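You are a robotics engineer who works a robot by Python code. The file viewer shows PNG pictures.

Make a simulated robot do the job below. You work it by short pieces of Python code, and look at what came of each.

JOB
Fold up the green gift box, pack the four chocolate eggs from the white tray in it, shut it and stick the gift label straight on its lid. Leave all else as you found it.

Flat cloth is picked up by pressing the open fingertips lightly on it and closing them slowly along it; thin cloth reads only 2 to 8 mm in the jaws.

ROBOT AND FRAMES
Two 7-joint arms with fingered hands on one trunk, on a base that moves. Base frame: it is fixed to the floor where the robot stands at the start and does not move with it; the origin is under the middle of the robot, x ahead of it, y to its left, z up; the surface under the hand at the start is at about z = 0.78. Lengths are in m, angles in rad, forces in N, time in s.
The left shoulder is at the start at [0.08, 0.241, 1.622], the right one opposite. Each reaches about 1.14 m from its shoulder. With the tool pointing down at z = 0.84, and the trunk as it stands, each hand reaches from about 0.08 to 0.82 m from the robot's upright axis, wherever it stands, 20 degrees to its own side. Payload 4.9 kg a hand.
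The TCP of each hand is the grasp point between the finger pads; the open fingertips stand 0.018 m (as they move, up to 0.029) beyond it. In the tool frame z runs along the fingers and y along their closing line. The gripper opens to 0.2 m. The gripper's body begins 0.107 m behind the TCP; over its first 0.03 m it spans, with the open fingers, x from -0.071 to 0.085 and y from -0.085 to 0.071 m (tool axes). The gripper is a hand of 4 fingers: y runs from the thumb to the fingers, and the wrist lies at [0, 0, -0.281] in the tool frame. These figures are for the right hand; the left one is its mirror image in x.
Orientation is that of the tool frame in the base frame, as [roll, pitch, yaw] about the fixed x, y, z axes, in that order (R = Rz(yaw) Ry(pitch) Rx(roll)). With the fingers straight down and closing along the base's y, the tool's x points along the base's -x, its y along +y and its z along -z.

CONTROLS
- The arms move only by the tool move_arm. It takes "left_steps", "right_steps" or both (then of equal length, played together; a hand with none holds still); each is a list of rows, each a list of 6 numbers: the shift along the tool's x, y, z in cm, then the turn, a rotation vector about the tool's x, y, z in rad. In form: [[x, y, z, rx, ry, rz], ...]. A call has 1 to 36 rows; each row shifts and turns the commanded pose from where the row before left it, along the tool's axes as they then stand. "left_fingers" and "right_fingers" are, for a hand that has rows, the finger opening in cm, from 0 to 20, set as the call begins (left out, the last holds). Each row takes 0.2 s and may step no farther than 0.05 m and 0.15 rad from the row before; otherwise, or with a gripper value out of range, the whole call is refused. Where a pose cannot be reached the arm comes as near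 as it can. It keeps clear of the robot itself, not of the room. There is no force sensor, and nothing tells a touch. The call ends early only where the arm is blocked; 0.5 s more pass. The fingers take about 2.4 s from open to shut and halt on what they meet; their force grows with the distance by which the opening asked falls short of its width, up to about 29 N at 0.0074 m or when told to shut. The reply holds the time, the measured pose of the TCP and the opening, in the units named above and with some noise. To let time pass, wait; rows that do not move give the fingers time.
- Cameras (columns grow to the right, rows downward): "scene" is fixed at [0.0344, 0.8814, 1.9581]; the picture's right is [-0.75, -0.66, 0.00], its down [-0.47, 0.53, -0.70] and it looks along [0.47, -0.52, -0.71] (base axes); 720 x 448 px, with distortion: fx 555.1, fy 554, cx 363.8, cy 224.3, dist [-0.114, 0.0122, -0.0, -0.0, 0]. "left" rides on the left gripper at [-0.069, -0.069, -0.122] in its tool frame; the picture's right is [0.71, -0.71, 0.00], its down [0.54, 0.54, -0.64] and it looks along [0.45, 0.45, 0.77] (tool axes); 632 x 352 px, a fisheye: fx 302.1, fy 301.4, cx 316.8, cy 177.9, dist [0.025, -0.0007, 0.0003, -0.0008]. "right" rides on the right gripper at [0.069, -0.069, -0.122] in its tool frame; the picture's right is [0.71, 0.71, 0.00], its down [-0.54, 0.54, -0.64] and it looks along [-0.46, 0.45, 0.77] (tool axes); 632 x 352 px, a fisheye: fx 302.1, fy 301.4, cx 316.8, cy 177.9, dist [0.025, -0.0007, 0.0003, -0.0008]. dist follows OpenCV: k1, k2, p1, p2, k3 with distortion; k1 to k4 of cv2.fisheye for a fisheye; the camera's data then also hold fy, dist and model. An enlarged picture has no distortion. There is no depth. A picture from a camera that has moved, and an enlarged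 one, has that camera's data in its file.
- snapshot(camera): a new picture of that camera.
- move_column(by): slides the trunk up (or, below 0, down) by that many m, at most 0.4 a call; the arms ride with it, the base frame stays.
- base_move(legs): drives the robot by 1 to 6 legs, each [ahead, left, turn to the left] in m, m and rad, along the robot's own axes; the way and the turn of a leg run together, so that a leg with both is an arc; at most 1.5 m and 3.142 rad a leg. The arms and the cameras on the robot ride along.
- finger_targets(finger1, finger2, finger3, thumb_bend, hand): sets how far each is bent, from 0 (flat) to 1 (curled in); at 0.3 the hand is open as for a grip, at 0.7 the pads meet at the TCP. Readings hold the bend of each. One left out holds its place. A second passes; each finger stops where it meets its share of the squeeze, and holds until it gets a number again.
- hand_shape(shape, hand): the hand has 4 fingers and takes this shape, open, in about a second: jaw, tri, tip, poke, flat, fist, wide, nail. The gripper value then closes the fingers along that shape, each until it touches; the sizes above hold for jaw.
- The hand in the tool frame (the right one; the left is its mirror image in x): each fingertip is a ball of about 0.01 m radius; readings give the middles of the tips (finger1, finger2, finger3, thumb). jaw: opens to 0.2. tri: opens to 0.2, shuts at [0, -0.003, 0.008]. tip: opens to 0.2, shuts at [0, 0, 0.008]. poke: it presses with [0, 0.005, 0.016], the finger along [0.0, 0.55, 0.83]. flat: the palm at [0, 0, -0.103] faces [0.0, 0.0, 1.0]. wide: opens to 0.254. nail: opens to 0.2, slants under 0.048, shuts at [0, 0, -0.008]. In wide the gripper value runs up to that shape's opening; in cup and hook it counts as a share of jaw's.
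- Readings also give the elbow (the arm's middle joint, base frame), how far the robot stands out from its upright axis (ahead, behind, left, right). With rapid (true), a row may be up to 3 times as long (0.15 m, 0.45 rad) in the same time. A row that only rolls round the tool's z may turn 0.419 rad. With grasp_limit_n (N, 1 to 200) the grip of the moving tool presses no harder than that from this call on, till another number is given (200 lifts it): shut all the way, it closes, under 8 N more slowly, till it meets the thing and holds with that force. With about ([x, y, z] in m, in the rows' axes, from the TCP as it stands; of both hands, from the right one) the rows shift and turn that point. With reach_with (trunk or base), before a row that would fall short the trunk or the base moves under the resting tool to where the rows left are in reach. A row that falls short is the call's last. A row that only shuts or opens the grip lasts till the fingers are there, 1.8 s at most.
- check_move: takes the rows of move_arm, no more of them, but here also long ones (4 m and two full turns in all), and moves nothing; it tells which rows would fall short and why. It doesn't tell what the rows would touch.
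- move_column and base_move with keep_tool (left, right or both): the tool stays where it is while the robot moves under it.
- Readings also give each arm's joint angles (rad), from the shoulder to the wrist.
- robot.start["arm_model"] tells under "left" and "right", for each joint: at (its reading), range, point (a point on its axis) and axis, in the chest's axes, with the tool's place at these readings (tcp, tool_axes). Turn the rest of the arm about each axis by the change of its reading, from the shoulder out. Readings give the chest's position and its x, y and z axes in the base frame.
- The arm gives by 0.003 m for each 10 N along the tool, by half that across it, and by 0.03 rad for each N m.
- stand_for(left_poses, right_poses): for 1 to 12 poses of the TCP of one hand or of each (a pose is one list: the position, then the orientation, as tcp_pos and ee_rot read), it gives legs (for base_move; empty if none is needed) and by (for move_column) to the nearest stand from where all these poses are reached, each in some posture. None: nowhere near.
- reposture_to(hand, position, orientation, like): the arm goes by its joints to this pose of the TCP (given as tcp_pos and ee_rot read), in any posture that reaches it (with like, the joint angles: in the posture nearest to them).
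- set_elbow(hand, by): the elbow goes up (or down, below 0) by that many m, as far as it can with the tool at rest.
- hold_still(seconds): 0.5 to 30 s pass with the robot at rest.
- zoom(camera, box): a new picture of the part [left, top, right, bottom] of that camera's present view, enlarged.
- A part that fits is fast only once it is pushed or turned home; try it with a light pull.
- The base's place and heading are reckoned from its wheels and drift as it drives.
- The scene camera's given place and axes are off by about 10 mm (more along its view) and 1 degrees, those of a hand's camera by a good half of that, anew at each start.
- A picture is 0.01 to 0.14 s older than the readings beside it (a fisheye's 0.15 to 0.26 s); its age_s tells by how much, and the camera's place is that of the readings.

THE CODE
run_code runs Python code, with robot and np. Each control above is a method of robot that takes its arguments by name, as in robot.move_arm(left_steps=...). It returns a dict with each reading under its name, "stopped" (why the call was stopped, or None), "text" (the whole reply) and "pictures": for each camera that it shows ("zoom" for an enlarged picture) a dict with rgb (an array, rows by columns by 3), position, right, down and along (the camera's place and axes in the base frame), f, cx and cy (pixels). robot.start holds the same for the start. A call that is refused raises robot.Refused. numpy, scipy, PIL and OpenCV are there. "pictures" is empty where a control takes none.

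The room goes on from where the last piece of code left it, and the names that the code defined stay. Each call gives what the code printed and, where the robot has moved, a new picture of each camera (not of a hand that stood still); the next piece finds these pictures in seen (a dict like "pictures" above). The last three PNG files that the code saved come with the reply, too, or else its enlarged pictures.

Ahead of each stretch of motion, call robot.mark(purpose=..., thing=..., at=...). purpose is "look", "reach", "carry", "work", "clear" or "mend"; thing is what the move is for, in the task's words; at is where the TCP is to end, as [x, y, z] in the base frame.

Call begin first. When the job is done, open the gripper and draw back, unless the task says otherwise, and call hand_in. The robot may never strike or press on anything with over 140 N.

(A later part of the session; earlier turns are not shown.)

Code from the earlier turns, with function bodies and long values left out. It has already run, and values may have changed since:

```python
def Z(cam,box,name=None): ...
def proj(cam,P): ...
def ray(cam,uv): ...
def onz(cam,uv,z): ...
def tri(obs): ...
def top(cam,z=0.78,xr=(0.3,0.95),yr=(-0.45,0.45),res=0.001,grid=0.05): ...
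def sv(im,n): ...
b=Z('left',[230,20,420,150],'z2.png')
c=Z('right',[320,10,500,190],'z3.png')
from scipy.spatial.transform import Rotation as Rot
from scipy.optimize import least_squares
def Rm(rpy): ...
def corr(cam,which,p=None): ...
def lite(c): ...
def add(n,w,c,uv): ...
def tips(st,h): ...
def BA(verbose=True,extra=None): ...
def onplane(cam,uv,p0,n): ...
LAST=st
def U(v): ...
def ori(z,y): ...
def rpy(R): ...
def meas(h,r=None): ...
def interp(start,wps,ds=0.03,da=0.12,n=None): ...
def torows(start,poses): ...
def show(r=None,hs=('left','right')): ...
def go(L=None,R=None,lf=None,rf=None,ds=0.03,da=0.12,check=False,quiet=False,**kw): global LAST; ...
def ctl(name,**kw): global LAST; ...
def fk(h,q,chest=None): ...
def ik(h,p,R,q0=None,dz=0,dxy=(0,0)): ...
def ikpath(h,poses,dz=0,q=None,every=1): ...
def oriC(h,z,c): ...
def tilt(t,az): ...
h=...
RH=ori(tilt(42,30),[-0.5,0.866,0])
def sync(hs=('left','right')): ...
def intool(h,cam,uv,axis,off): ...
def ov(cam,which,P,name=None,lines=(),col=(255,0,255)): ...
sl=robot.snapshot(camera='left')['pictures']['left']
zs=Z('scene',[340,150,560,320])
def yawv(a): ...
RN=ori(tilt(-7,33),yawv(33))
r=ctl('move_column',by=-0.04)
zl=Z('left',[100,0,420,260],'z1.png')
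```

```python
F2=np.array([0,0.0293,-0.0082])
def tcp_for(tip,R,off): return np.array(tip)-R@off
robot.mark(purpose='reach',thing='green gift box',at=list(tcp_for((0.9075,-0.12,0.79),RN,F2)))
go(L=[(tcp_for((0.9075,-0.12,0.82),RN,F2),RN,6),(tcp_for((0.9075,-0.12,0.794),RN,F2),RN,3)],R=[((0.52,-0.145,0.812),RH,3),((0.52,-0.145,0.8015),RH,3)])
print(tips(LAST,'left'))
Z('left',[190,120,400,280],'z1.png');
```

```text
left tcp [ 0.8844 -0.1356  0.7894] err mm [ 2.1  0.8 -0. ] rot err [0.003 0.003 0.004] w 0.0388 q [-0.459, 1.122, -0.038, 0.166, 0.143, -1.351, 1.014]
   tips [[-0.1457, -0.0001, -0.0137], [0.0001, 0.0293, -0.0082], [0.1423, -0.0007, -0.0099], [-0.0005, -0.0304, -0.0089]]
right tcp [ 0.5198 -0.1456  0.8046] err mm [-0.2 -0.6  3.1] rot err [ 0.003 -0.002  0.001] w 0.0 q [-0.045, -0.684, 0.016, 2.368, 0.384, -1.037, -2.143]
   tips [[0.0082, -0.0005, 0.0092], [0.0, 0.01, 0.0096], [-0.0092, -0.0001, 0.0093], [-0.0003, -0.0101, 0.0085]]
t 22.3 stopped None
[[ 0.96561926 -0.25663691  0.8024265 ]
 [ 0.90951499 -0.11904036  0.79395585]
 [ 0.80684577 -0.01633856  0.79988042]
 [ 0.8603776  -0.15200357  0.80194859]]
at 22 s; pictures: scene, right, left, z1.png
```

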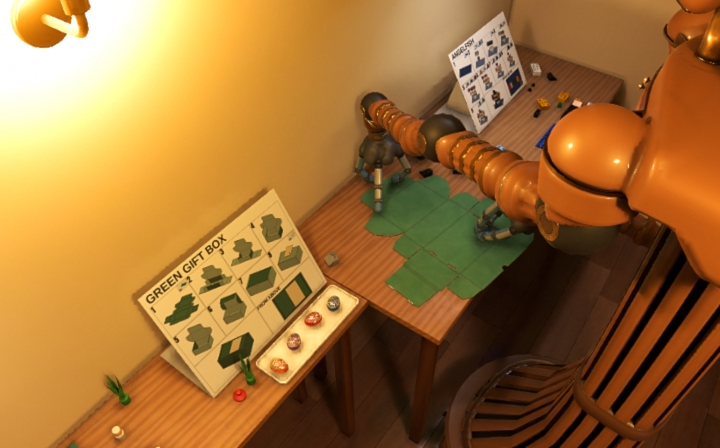

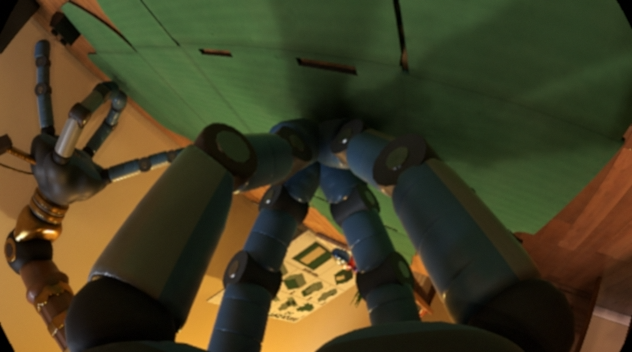

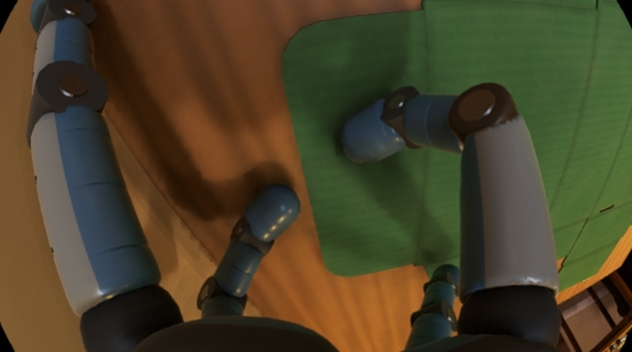

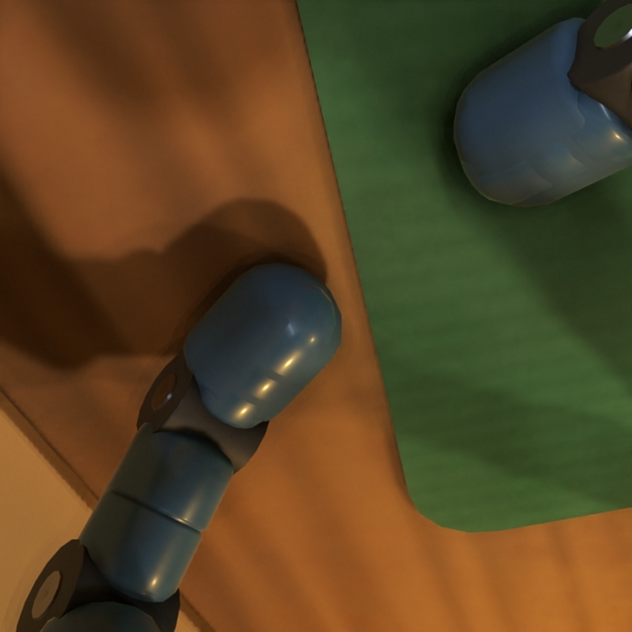

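```python
robot.mark(purpose='work',thing='green gift box',at=list(tcp_for((0.89,-0.12,0.788),RN,F2)))
go(L=[(tcp_for((0.906,-0.12,0.7875),RN,F2),RN,2)])
print(tips(LAST,'left')[1])
go(L=[(tcp_for((0.892,-0.121,0.7875),RN,F2),RN,4)])
print(tips(LAST,'left')[1])
Z('left',[190,120,400,280],'z1.png'); Z('right',[20,20,220,200],'z2.png');
```

```text
left tcp [ 0.8834 -0.1349  0.7835] err mm [2.6 1.5 0.6] rot err [ 0.006 -0.007  0.002] w 0.0398 q [-0.45, 1.086, -0.133, 0.227, 0.223, -1.367, 1.031]
   tips [[-0.1457, -0.0001, -0.0137], [0.0001, 0.0281, -0.0085], [0.1423, -0.0007, -0.0099], [-0.0005, -0.0304, -0.0089]]
t 23.1 stopped None
[ 0.90753564 -0.11903586  0.78876022]
left tcp [ 0.8717 -0.1373  0.7875] err mm [4.9 0.1 4.6] rot err [ 0.005 -0.014 -0.003] w 0.0449 q [-0.447, 0.934, -0.106, 0.545, 0.18, -1.52, 1.066]
   tips [[-0.1457, -0.0001, -0.0137], [-0.004, 0.0337, -0.0062], [0.1423, -0.0007, -0.0099], [-0.0005, -0.0304, -0.0089]]
t 24.4 stopped None
[ 0.90257307 -0.1221203   0.79006125]
at 24 s; pictures: scene, left, z1.png, z2.png
```

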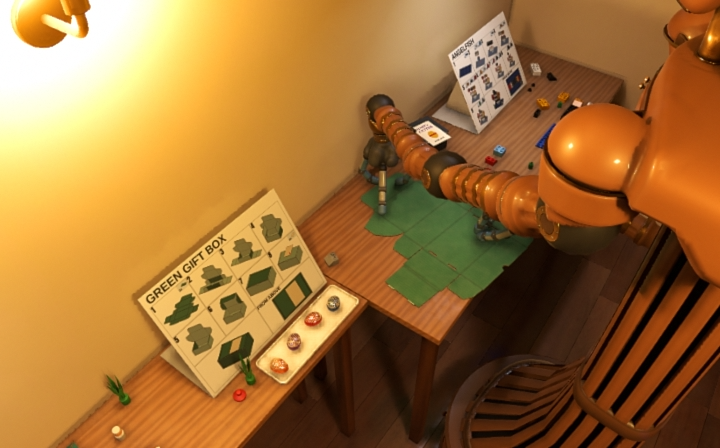

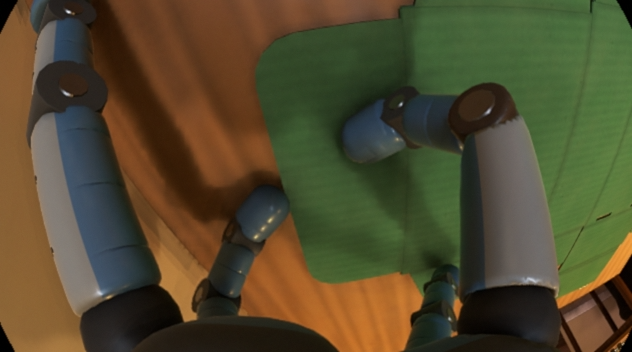

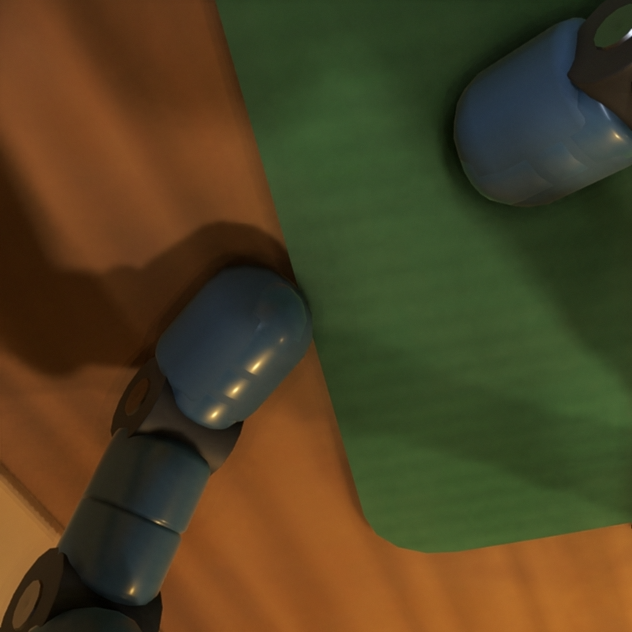

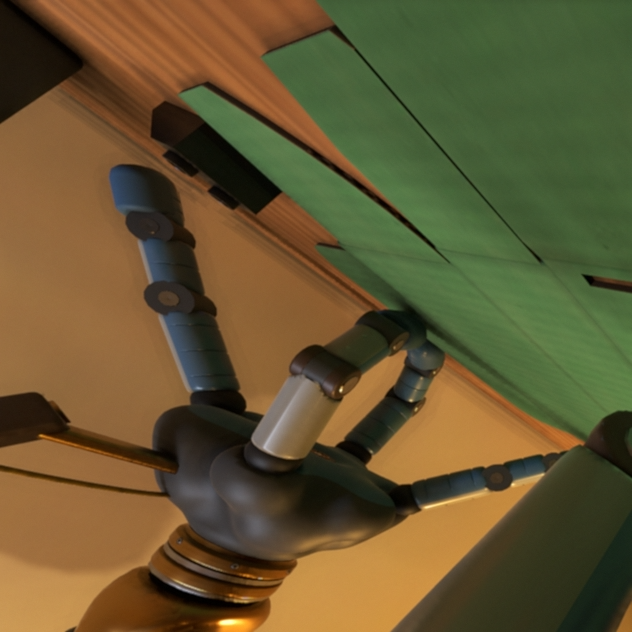

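```python
robot.mark(purpose='work',thing='green gift box',at=list(tcp_for((0.89,-0.12,0.815),RN,F2)))
go(L=[(tcp_for((0.893,-0.121,0.797),RN,F2),RN,2),(tcp_for((0.891,-0.121,0.815),RN,F2),RN,3)])
print(tips(LAST,'left')[1])
Z('left',[190,120,400,280],'z1.png'); Z('right',[20,20,220,200],'z2.png'); Z('scene',[340,140,470,250],'z3.png');
```

```text
left tcp [ 0.8664 -0.1363  0.8104] err mm [ 0.6  1.1 -0. ] rot err [ 0.005 -0.001  0.001] w 0.0386 q [-0.442, 0.911, -0.101, 0.644, 0.183, -1.609, 1.079]
   tips [[-0.1457, -0.0001, -0.0137], [-0.0001, 0.0291, -0.0088], [0.1423, -0.0007, -0.0099], [-0.0005, -0.0304, -0.0089]]
t 26.6 stopped None
[ 0.8915529  -0.12006556  0.81569479]
at 27 s; pictures: scene, left, z1.png, z2.png, z3.png
```

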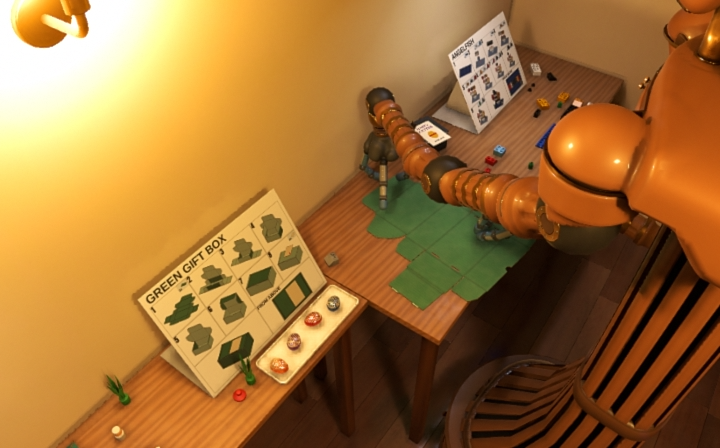

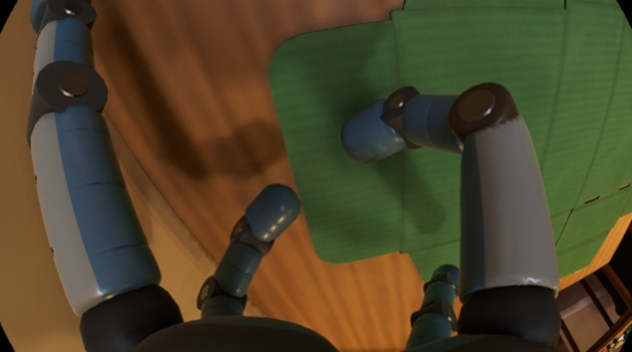

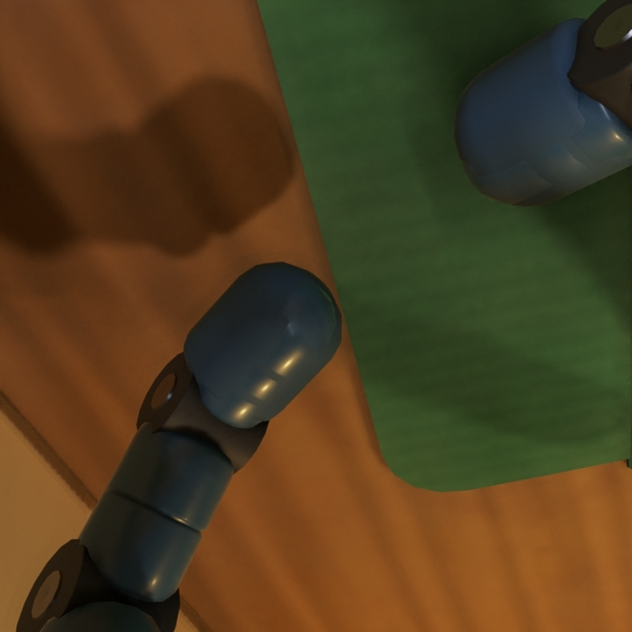

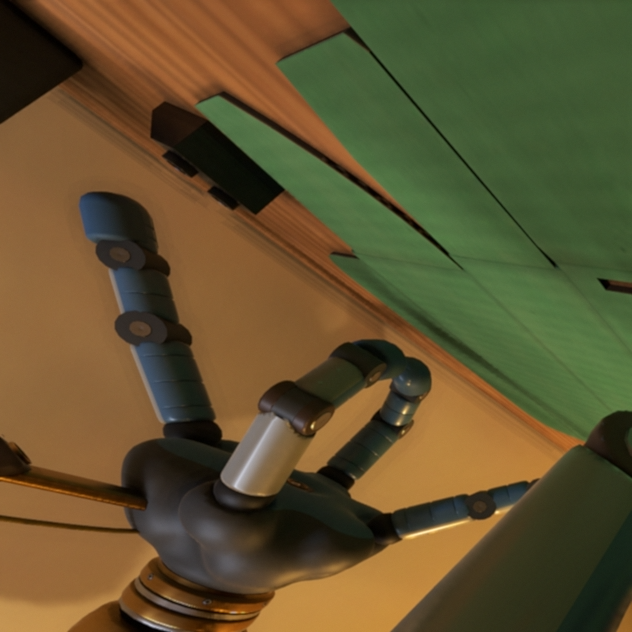

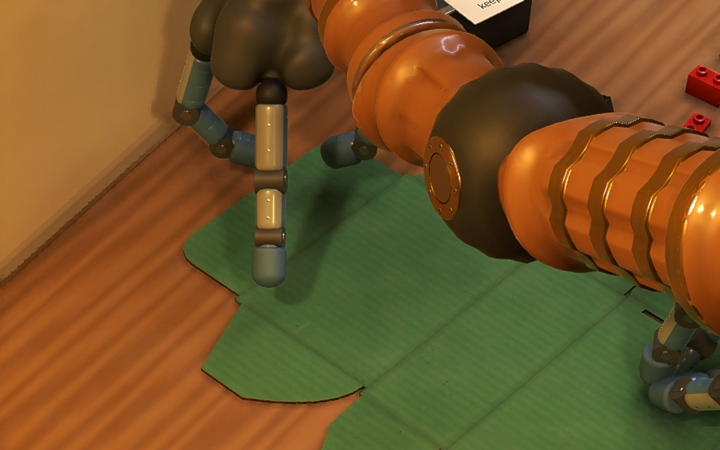

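```python
zs=Z('scene',[340,150,560,320])
sv(top(corr(zs,'scene'),0.7815,xr=(0.32,0.92),yr=(-0.42,0.28),res=0.0008),'t1.png')
sv(top(corr(seen['left'],'left'),0.7815,xr=(0.32,0.92),yr=(-0.42,0.28),res=0.0008),'t2.png')
Z('right',[40,0,330,130],'z3.png');
```

```text
at 27 s; pictures: t1.png, t2.png, z3.png
```

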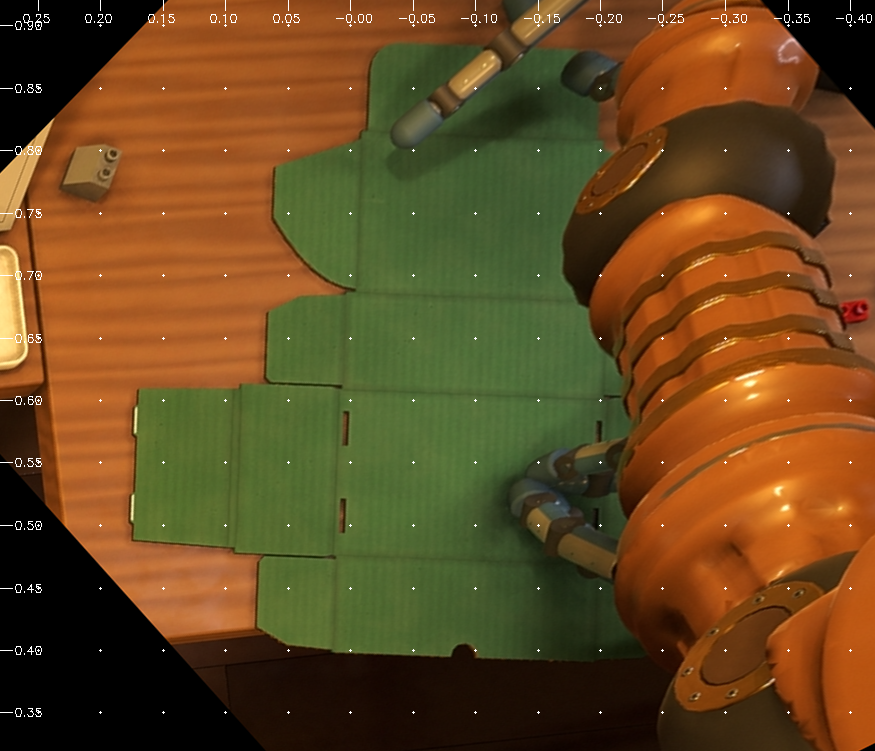

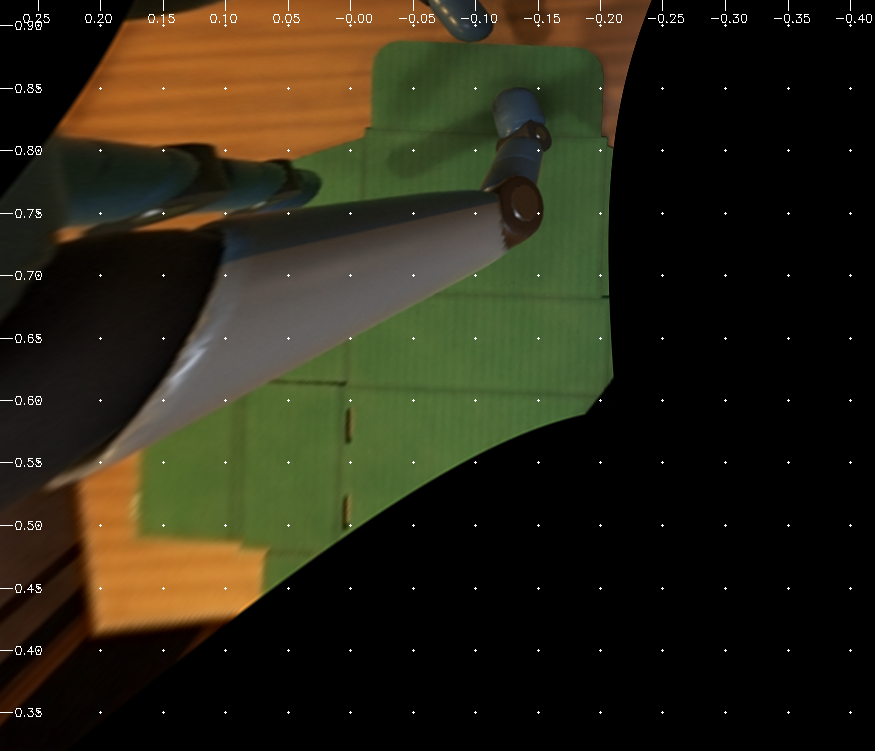

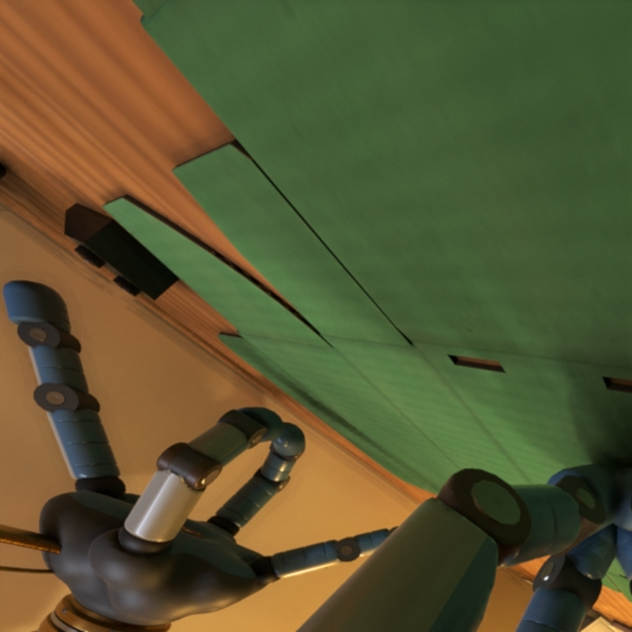

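```python
def Lt(tip,R=None,n=None):
    R=RN if R is None else R
    return (tcp_for(tip,R,F2),R) if n is None else (tcp_for(tip,R,F2),R,n)
robot.mark(purpose='mend',thing='green gift box',at=list(Lt((0.88,-0.12,0.797))[0]))
go(L=[Lt((0.898,-0.12,0.80),n=2),Lt((0.897,-0.12,0.7888),n=3),Lt((0.897,-0.12,0.7888),n=1),Lt((0.889,-0.12,0.7888),n=3),Lt((0.880,-0.12,0.797),n=4)])
print(tips(LAST,'left')[1])
za=Z('left',[190,120,400,280],'z1.png'); zb=Z('right',[60,60,220,200],'z2.png'); zc=Z('scene',[340,140,470,250],'z3.png');
print([onz(corr(za,'left'),uv,0.7815) for uv in [(316,316)]])
```

```text
left tcp [ 0.8557 -0.1358  0.792 ] err mm [ 0.9  0.6 -0.4] rot err [ 0.005 -0.001  0.001] w 0.0377 q [-0.445, 0.869, -0.099, 0.679, 0.18, -1.6, 1.082]
   tips [[-0.1457, -0.0001, -0.0137], [0.0035, 0.0277, -0.0093], [0.1423, -0.0007, -0.0099], [-0.0005, -0.0304, -0.0089]]
t 29.7 stopped None
[ 0.87777453 -0.11727735  0.79797131]
[array([ 0.87605783, -0.10764756,  0.7815    ])]
at 30 s; pictures: scene, left, z1.png, z2.png, z3.png
```

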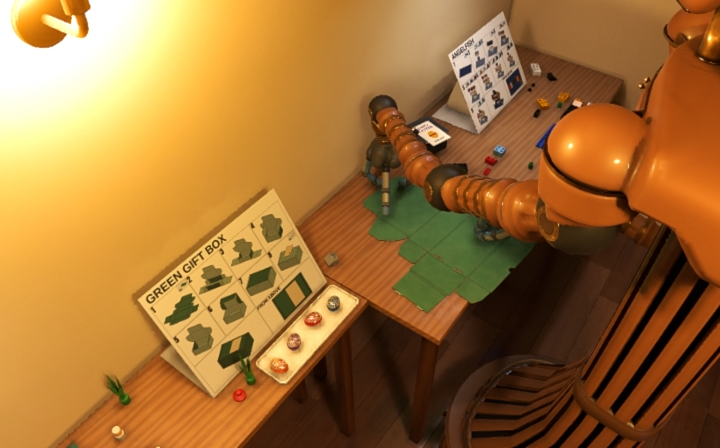

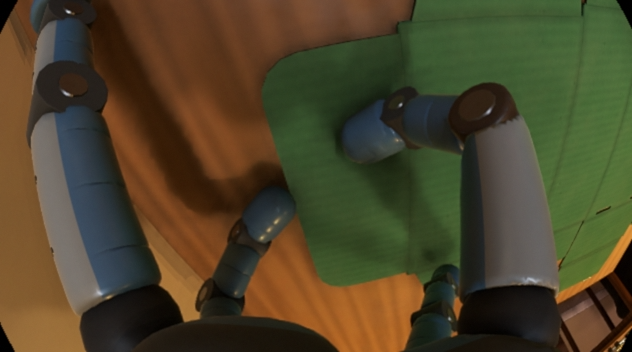

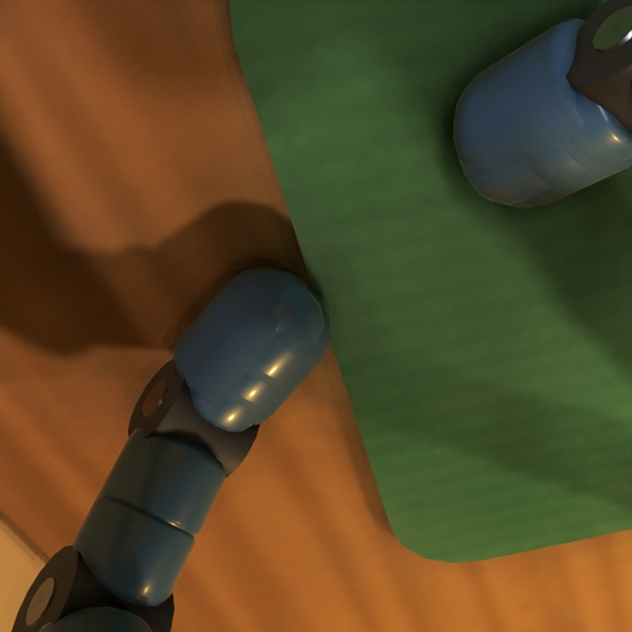

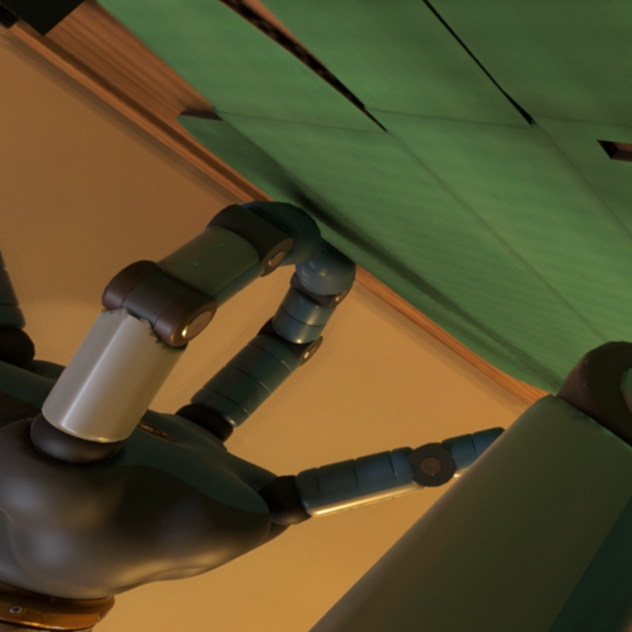

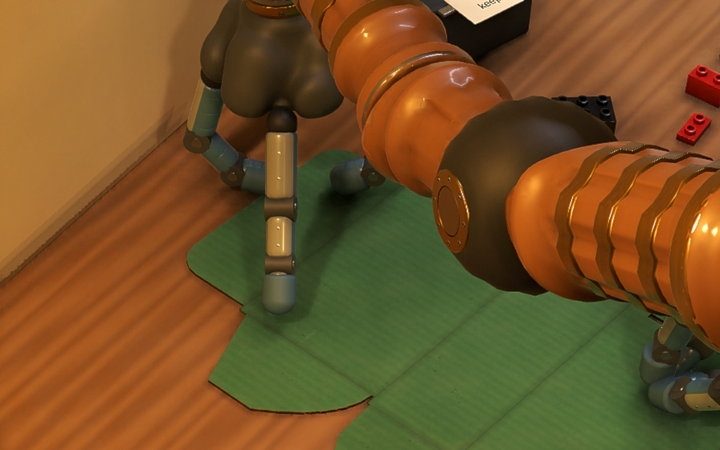

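```python
robot.mark(purpose='work',thing='green gift box',at=list(Lt((0.868,-0.12,0.815))[0]))
go(L=[Lt((0.868,-0.12,0.813),n=5)])
print(tips(LAST,'left')[1])
za=Z('left',[190,0,480,300],'z1.png'); zb=Z('right',[40,20,260,200],'z2.png'); zc=Z('scene',[340,140,470,250],'z3.png');
```

```text
left tcp [ 0.8429 -0.1347  0.8061] err mm [ 0.1  1.7 -2.3] rot err [ 0.004 -0.001  0.001] w 0.0396 q [-0.447, 0.819, -0.099, 0.813, 0.176, -1.682, 1.103]
   tips [[-0.1457, -0.0001, -0.0137], [0.0005, 0.0301, -0.008], [0.1423, -0.0007, -0.0099], [-0.0005, -0.0304, -0.0089]]
t 31.2 stopped None
[ 0.8684739  -0.11746584  0.81048401]
at 31 s; pictures: scene, left, z1.png, z2.png, z3.png
```

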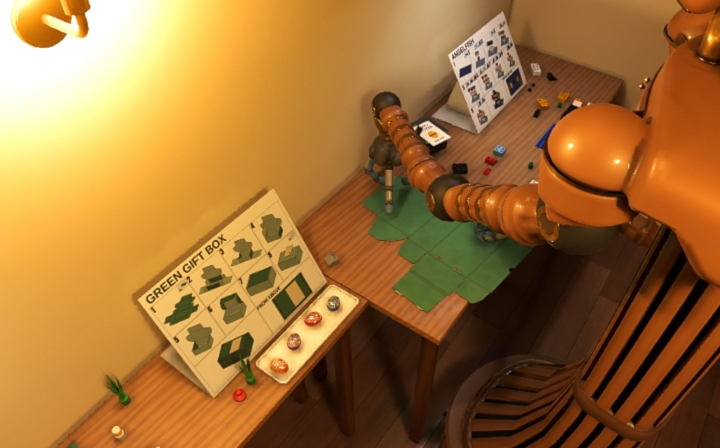

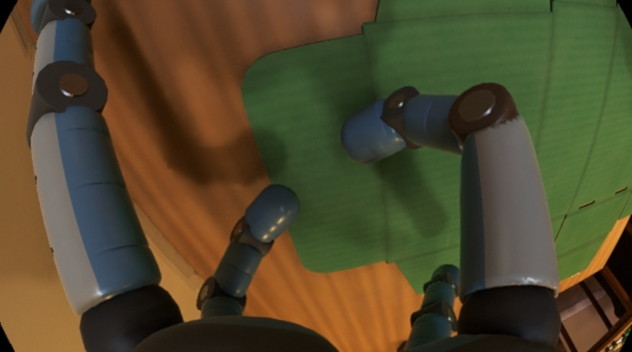

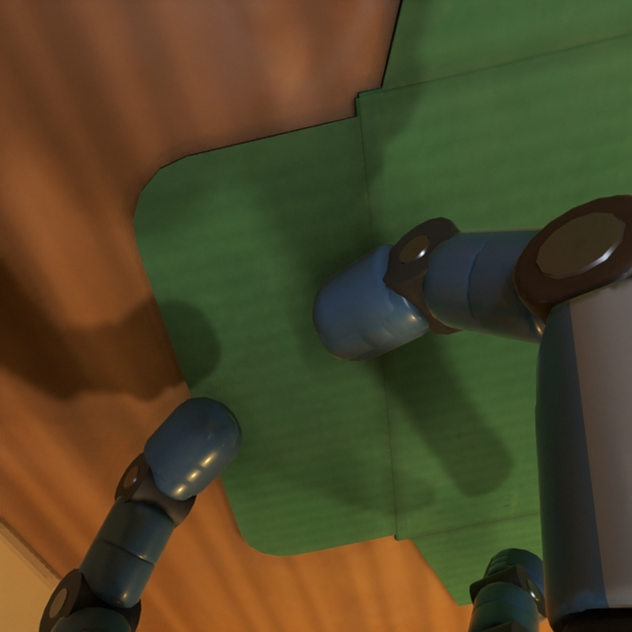

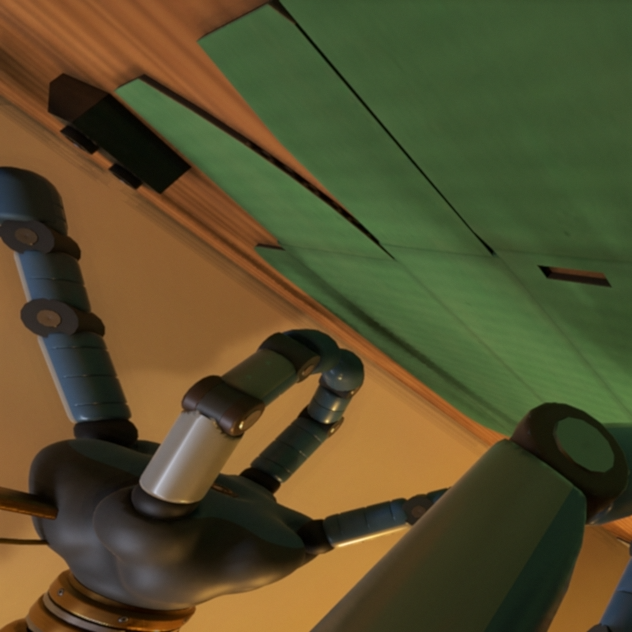

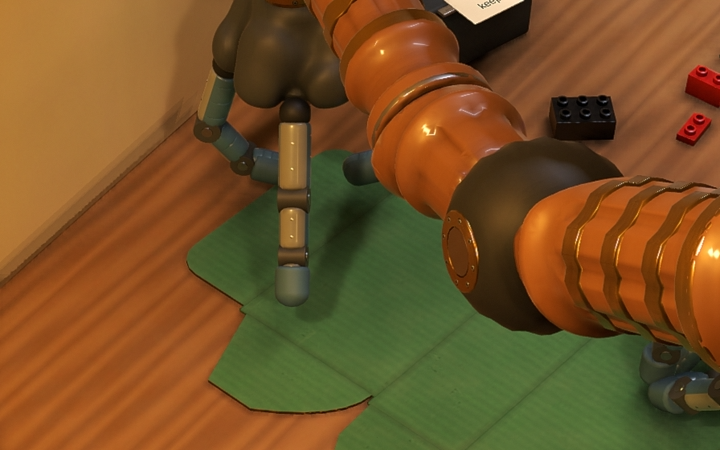

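```python
ZT=0.7785; TH=0.003
D=0.068; Wd=0.1085; H=0.0775
def T_(R=np.eye(3),t=(0,0,0)):
    M=np.eye(4); M[:3,:3]=R; M[:3,3]=t; return M
def hinge(p,ax,a):
    R=Rot.from_rotvec(np.array(ax,float)*np.deg2rad(a)).as_matrix(); p=np.array([p[0],p[1],0.]); return T_(R,p-R@p)
def mir(P,s): return [(u,s*v) for u,v in P]
BOX=dict(x=0.53,y=-0.095,yaw=-1.5,pitch=0,front=0,back=0,lid=0,tuck=0,eFL=0,eFR=0,eBL=0,eBR=0,sL=0,sR=0,aL=0,aR=0,bL=0,bR=0,wL=0,wR=0)
def boxT(b=None):
    b=b or BOX
    return T_(Rot.from_euler('z',b['yaw'],degrees=True).as_matrix(),(b['x'],b['y'],ZT+TH/2))@hinge((b.get('pu',-0.036),0),(0,-1,0),b['pitch'])
def panels(b=None):
    b=b or BOX; T0=boxT(b); out={}
    out['base']=(T0,[(-D,-Wd),(D,-Wd),(D,Wd),(-D,Wd)])
    TF=T0@hinge((-D,0),(0,1,0),b['front']); out['front']=(TF,[(-D,-.1052),(-D,.1052),(-.1435,.1052),(-.1435,.01),(-.134,0),(-.1435,-.01),(-.1435,-.1052)])
    TB=T0@hinge((D,0),(0,-1,0),b['back']); out['back']=(TB,[(D,-.1052),(D,.1052),(.145,.1052),(.145,-.1052)])
    TL=TB@hinge((.145,0),(0,-1,0),b['lid']); out['lid']=(TL,[(.145,-.0975),(.145,.0975),(.275,.0975),(.275,-.0975)])
    TT=TL@hinge((.275,0),(0,-1,0),b['tuck']); out['tuck']=(TT,[(.275,-.093),(.275,.093),(.327,.093),(.3405,.0875),(.346,.074),(.346,-.074),(.3405,-.0875),(.327,-.093)])
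    for s,k in ((1,'L'),(-1,'R')):
        ear=[(.071,.1052),(.071,.163),(.075,.167),(.126,.167),(.140,.143),(.141,.1052)]
        out['eB'+k]=(TB@hinge((0,s*.1052),(s,0,0),b['eB'+k]),mir(ear,s))
        out['eF'+k]=(TF@hinge((0,s*.1052),(s,0,0),b['eF'+k]),mir([(-u,v) for u,v in ear],s))
        out['w'+k]=(TL@hinge((0,s*.0975),(s,0,0),b['w'+k]),mir([(.1465,.0975),(.152,.118),(.168,.142),(.200,.167),(.243,.167),(.266,.0975)],s))
        TS=T0@hinge((0,s*Wd),(s,0,0),b['s'+k]); out['s'+k]=(TS,mir([(-.0675,Wd),(.0675,Wd),(.0675,.187),(-.0675,.187)],s))
        TA=TS@hinge((0,s*.187),(s,0,0),b['a'+k]); out['a'+k]=(TA,mir([(-.064,.187),(.064,.187),(.064,.1937),(-.064,.1937)],s))
        TI=TA@hinge((0,s*.1937),(s,0,0),b['b'+k]); out['b'+k]=(TI,mir([(-.064,.1937),(.064,.1937),(.060,.269),(.048,.269),(.047,.272),(.023,.272),(.022,.269),(-.022,.269),(-.023,.272),(-.047,.272),(-.048,.269),(-.060,.269)],s))
        for j,uu in enumerate((-.035,.035)): out['slot'+k+str(j)]=(T0,mir([(uu-.0135,.0998),(uu+.0135,.0998),(uu+.0135,.104),(uu-.0135,.104)],s))
    return out
def PP(name,u,v,w=0,b=None): return (panels(b)[name][0]@np.array([u,v,w,1]))[:3]
def B(u,v,w=0,b=None):
    b=b or BOX; c,s=np.cos(np.deg2rad(b['yaw'])),np.sin(np.deg2rad(b['yaw'])); return np.array([b['x']+c*u-s*v,b['y']+s*u+c*v,ZT+w])
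def Bd(u,v,w=0): return B(u,v,w)-B(0,0,0)
def toB(p):
    d=np.array(p)-B(0,0,0); return np.array([d@Bd(1,0),d@Bd(0,1),d[2]])
def wire(b=None,w=0.0015,only=None):
    L=[]
    for n,(T,P) in panels(b).items():
        if only and n not in only: continue
        Q=[(T@np.array([u,v,w,1]))[:3] for u,v in P]
        L+=[(Q[j],Q[(j+1)%len(Q)]) for j in range(len(Q))]
    return L
def fit(obs,keys,upd=True):
    # obs: (which,cam,uv,panel,(u,v[,w]))
    def f(x):
        b=dict(BOX); b.update(dict(zip(keys,x))); pn=panels(b); r=[]
        for w,c,uv,n,q in obs:
            q=list(q)+[0.0015]*(3-len(q)); P=(pn[n][0]@np.array(q+[1]))[:3]; cc=corr(c,w)
            r+=list((proj(cc,P)-np.array(uv))/c['f']*np.linalg.norm(P-cc['position'])*1000)
        return np.array(r)
    s=least_squares(f,[BOX[k] for k in keys],x_scale=[0.001 if k in 'xy' else 0.5 for k in keys])
    print(dict(zip(keys,np.round(s.x,4).tolist())),'res mm',np.round(s.fun,1))
    if upd: BOX.update(dict(zip(keys,s.x.tolist())))
def OV(cam,box,name,only=None,raw=None):
    z=Z(cam,box); ov(z,cam,[],name,wire(only=only))
    if raw: sv(z['rgb'],raw)
    return z
fit([('scene',zc,(208,380),'wL',(.243,.167)),('scene',zc,(251,409),'wL',(.2,.167)),('left',za,(356,117),'tuck',(.275,-.093)),('left',za,(394,536),'tuck',(.275,.093))],['x','y','yaw'])
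zs=OV('scene',[340,150,560,320],'z1.png'); ov(seen['left'],'left',[],'z2.png',wire());
```

```text
{'x': 0.5307, 'y': -0.0972, 'yaw': -0.6619} res mm [-1.4  0.5 -0.1  1.2 -0.7 -0.8  0.6 -1.4]
at 31 s; pictures: z1.png, z2.png
```

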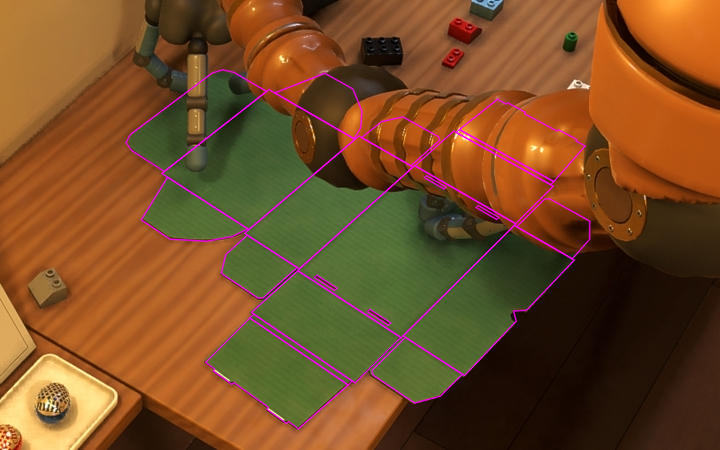

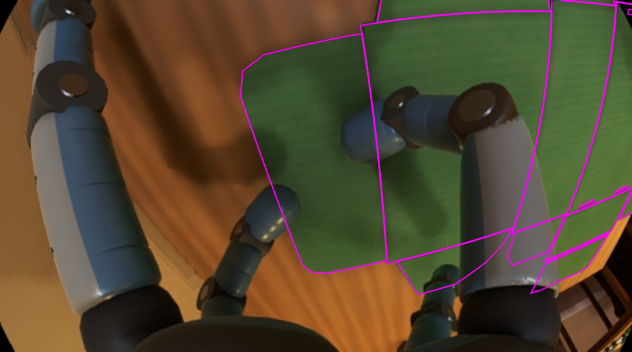

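```python
E=[onz(corr(b,'left'),uv,ZT) for uv in [(490,468),(400,550),(320,630)]]+[onz(corr(c,'right'),uv,ZT) for uv in [(205,0),(427,260)]]+[onz(corr(h,'left'),(85,503),ZT)] if isinstance(h,dict) else [onz(corr(b,'left'),uv,ZT) for uv in [(490,468),(400,550),(320,630)]]+[onz(corr(c,'right'),uv,ZT) for uv in [(205,0),(427,260)]]
E=np.array(E); print(E); pe=np.polyfit(E[:,1],E[:,0],1); print(pe,np.rad2deg(np.arctan(-pe[0])))
print('left edge',[onz(corr(b,'left'),uv,ZT) for uv in [(0,468),(150,555),(290,630)]])
print('white brick',[onz(corr(c,'right'),uv,z) for uv,z in [((110,146),ZT),((170,75),ZT+.019),((17,55),ZT+.019)]])
```

```text
[[ 0.41979941  0.06629072  0.7785    ]
 [ 0.41338561  0.1317553   0.7785    ]
 [ 0.40290531  0.20231149  0.7785    ]
 [ 0.46815439 -0.40647654  0.7785    ]
 [ 0.45387815 -0.2601296   0.7785    ]]
[-0.1053123   0.42601672] 6.011790568081543
left edge [array([0.59662462, 0.24175172, 0.7785    ]), array([0.50803177, 0.23042031, 0.7785    ]), array([0.41540323, 0.21472047, 0.7785    ])]
white brick [array([ 0.52394603, -0.3938112 ,  0.7785    ]), array([ 0.49235976, -0.40085123,  0.7975    ]), array([ 0.52785902, -0.44501049,  0.7975    ])]
at 31 s; pictures: none, as the robot has not moved
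```

```python
RH2=ori(tilt(40,45),yawv(135))
print(ik('right',np.array([0.405,-0.13,0.80]),RH2))
robot.mark(purpose='mend',thing='green gift box',at=list(Lt((0.829,-0.08,0.7888))[0]))
go(L=[Lt((0.892,-0.126,0.805),n=2),Lt((0.891,-0.126,0.7888),n=3),Lt((0.886,-0.126,0.7888),n=2),Lt((0.829,-0.080,0.7888),n=9),Lt((0.834,-0.080,0.7905),n=1)],
   R=[((0.515,-0.145,0.825),RH,2),((0.405,-0.13,0.825),RH2,12)])
BOX.update(x=0.473,y=-0.09,yaw=5.7)
zs=OV('scene',[340,150,560,330],'z1.png',raw='z3.png'); ov(seen['left'],'left',[],'z2.png',wire());
```

```text
(array([-0.21002318, -0.90212307,  0.10269334,  2.43711815,  0.5534834 , -1.00029561, -2.35756063]), np.float64(1.6060669169503178e-06), np.float64(1.8185489509607463e-05), array([-0.12991871, -0.31440077,  1.06945094]))
left tcp [ 0.8096 -0.0949  0.7866] err mm [0.8 1.5 0.7] rot err [ 0.005 -0.001  0.001] w 0.0392 q [-0.408, 0.663, -0.096, 1.042, 0.164, -1.759, 1.086]
   tips [[-0.1457, -0.0001, -0.0137], [0.0007, 0.0303, -0.0077], [0.1423, -0.0007, -0.0099], [-0.0005, -0.0304, -0.0089]]
right tcp [ 0.4066 -0.1293  0.8242] err mm [ 1.6  0.7 -0.8] rot err [ 0.005  0.    -0.006] w 0.0 q [-0.18, -0.92, 0.099, 2.498, 0.555, -1.044, -2.356]
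   tips [[0.0082, -0.0005, 0.0092], [0.0, 0.01, 0.0096], [-0.0079, -0.0002, 0.0091], [-0.0003, -0.0101, 0.0085]]
t 35.0 stopped None
at 35 s; pictures: scene, right, left, z1.png, z3.png, z2.png
```

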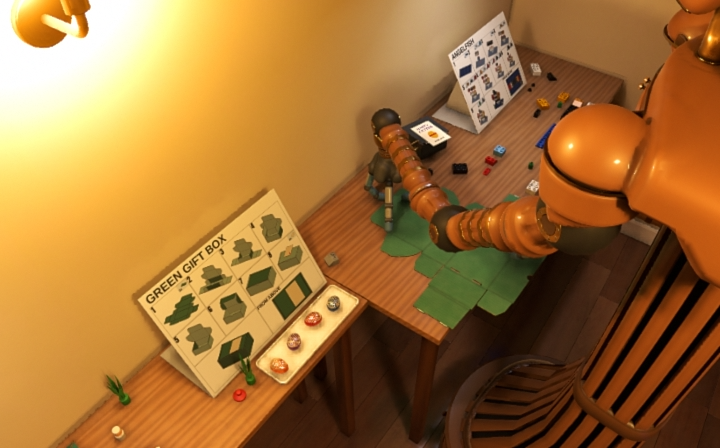

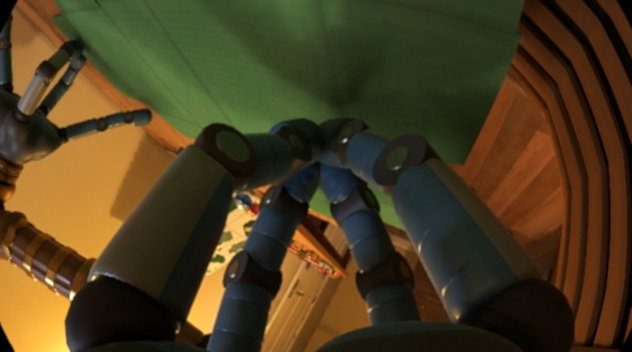

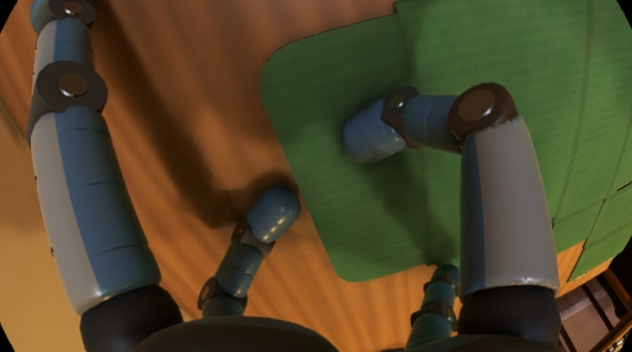

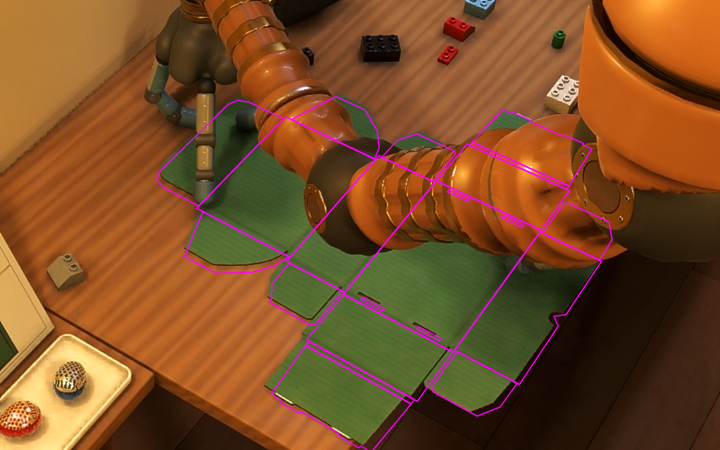

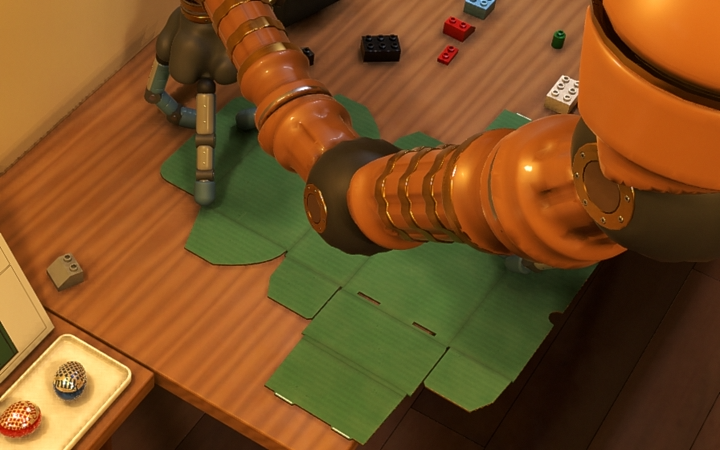

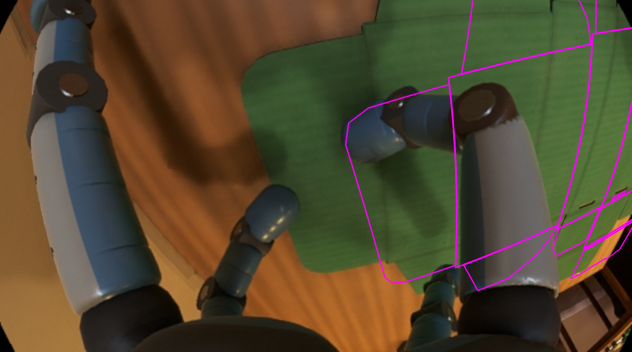

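```python
fit([('scene',zs,(265,384),'bL',(.060,.269)),('scene',zs,(362,444),'bL',(-.060,.269)),('scene',zs,(185,247),'wL',(.243,.167)),('scene',zs,(216,263),'wL',(.2,.167)),('scene',zs,(369,298),'base',(.035,.1019)),('scene',zs,(424,329),'base',(-.035,.1019))],['x','y','yaw'])
def edge_d(p): return (p[0]-(0.4272-0.1*p[1]))*0.995
for q in [(-D,Wd),(-D,-Wd),(-D,.187),(-D,-.187),(-.06,.269),(-.06,-.269)]: print(q,np.round(B(*q),3),round(edge_d(B(*q)),4))
ov(seen['left'],'left',[],'z2.png',wire()); ov(seen['right'],'right',[],'z3.png',wire());
```

```text
{'x': 0.4759, 'y': -0.0941, 'yaw': 3.76} res mm [-0.4  0.1  0.   0.2 -0.2 -1.1 -1.2  0.6  0.8  0.   0.9 -0.1]
(-0.068, 0.1085) [0.401 0.01  0.778] -0.0252
(-0.068, -0.1085) [ 0.415 -0.207  0.778] -0.0326
(-0.068, 0.187) [0.396 0.088 0.778] -0.0225
(-0.068, -0.187) [ 0.42  -0.285  0.778] -0.0353
(-0.06, 0.269) [0.398 0.17  0.778] -0.0117
(-0.06, -0.269) [ 0.434 -0.366  0.778] -0.0301
at 35 s; pictures: z2.png, z3.png
```

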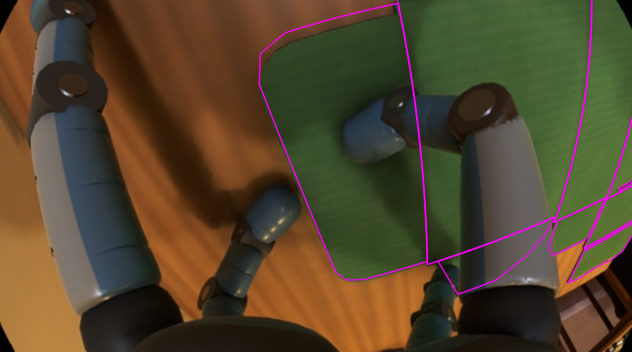

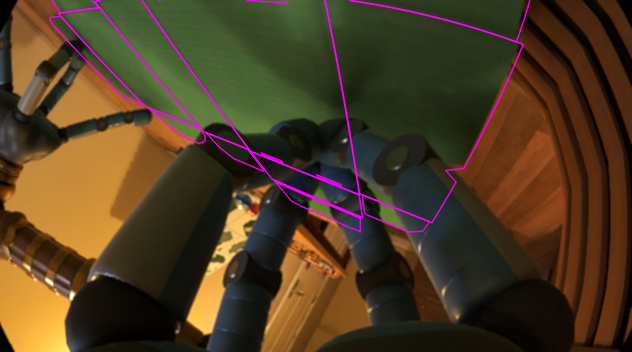

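```python
BOX.update(yaw=4.0)
RN=ori(tilt(-12,4),yawv(4))
robot.mark(purpose='work',thing='green gift box',at=list(B(-0.068,-0.04,0.022)))
ctl('finger_targets',thumb_bend=0.0,hand='left')
go(L=[Lt(B(0.365,0.01,0.022),n=3),Lt(B(0.363,0.02,0.0125),n=3)],R=[(B(-0.068,-0.04,0.031),RH2,6)],quiet=True)
go(R=[(B(-0.068,-0.04,0.0215),RH2,4)]); show(hs=('left',))
zc=OV('scene',[340,150,520,330],'z1.png'); zb=Z('right',[0,0,220,200],'z2.png'); za=Z('left',[150,0,480,330],'z3.png');
```

```text
Traceback (most recent call last):
  File "code33", line 6, in <module>
    go(L=[Lt(B(0.365,0.01,0.022),n=3),Lt(B(0.363,0.02,0.0125),n=3)],R=[(B(-0.068,-0.04,0.031),RH2,6)],quiet=True)
    ~~^^^^^^^^^^^^^^^^^^^^^^^^^^^^^^^^^^^^^^^^^^^^^^^^^^^^^^^^^^^^^^^^^^^^^^^^^^^^^^^^^^^^^^^^^^^^^^^^^^^^^^^^^^^
  File "code12", line 48, in go
    r=robot.move_arm(**args,**kw); LAST=r
Refused: row 1 steps farther than a row can; nothing moved
at 36 s; pictures: scene, left
```

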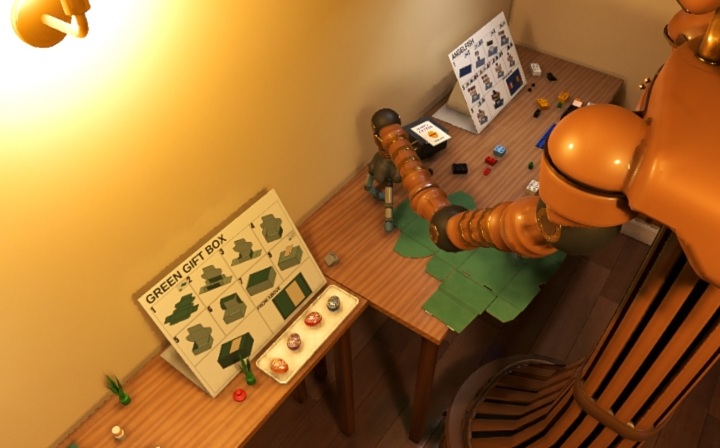

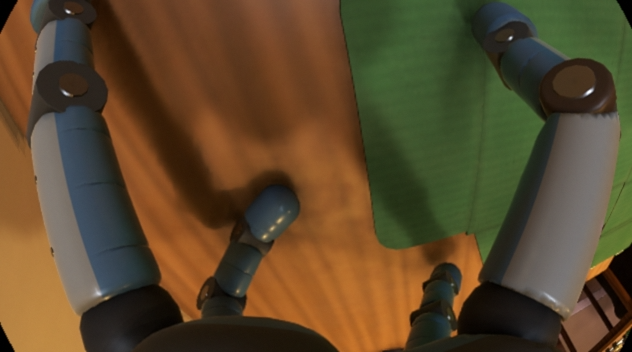

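```python
show()
zs=Z('scene',[380,170,590,345],'z1.png'); zb=Z('right',[0,0,632,352],'z2.png'); za=Z('left',[300,0,632,330],'z3.png');
```

```text
left tcp [ 0.8095 -0.0951  0.7866] err mm [0.7 1.3 0.7] rot err [0.005 0.    0.002] w 0.1726 q [-0.408, 0.663, -0.096, 1.04, 0.166, -1.759, 1.084]
   tips [[-0.1457, -0.0001, -0.0137], [-0.0002, 0.03, -0.0082], [0.1406, 0.0007, -0.0087], [0.0001, -0.1167, -0.0011]]
right tcp [ 0.4062 -0.1293  0.8244] err mm [ 1.2  0.7 -0.6] rot err [ 0.005  0.    -0.006] w 0.0 q [-0.178, -0.92, 0.099, 2.498, 0.555, -1.044, -2.356]
   tips [[0.0082, -0.0005, 0.0092], [0.0, 0.01, 0.0096], [-0.0079, -0.0002, 0.0091], [-0.0003, -0.0101, 0.0085]]
t 36.3 stopped None
at 36 s; pictures: z1.png, z2.png, z3.png
```

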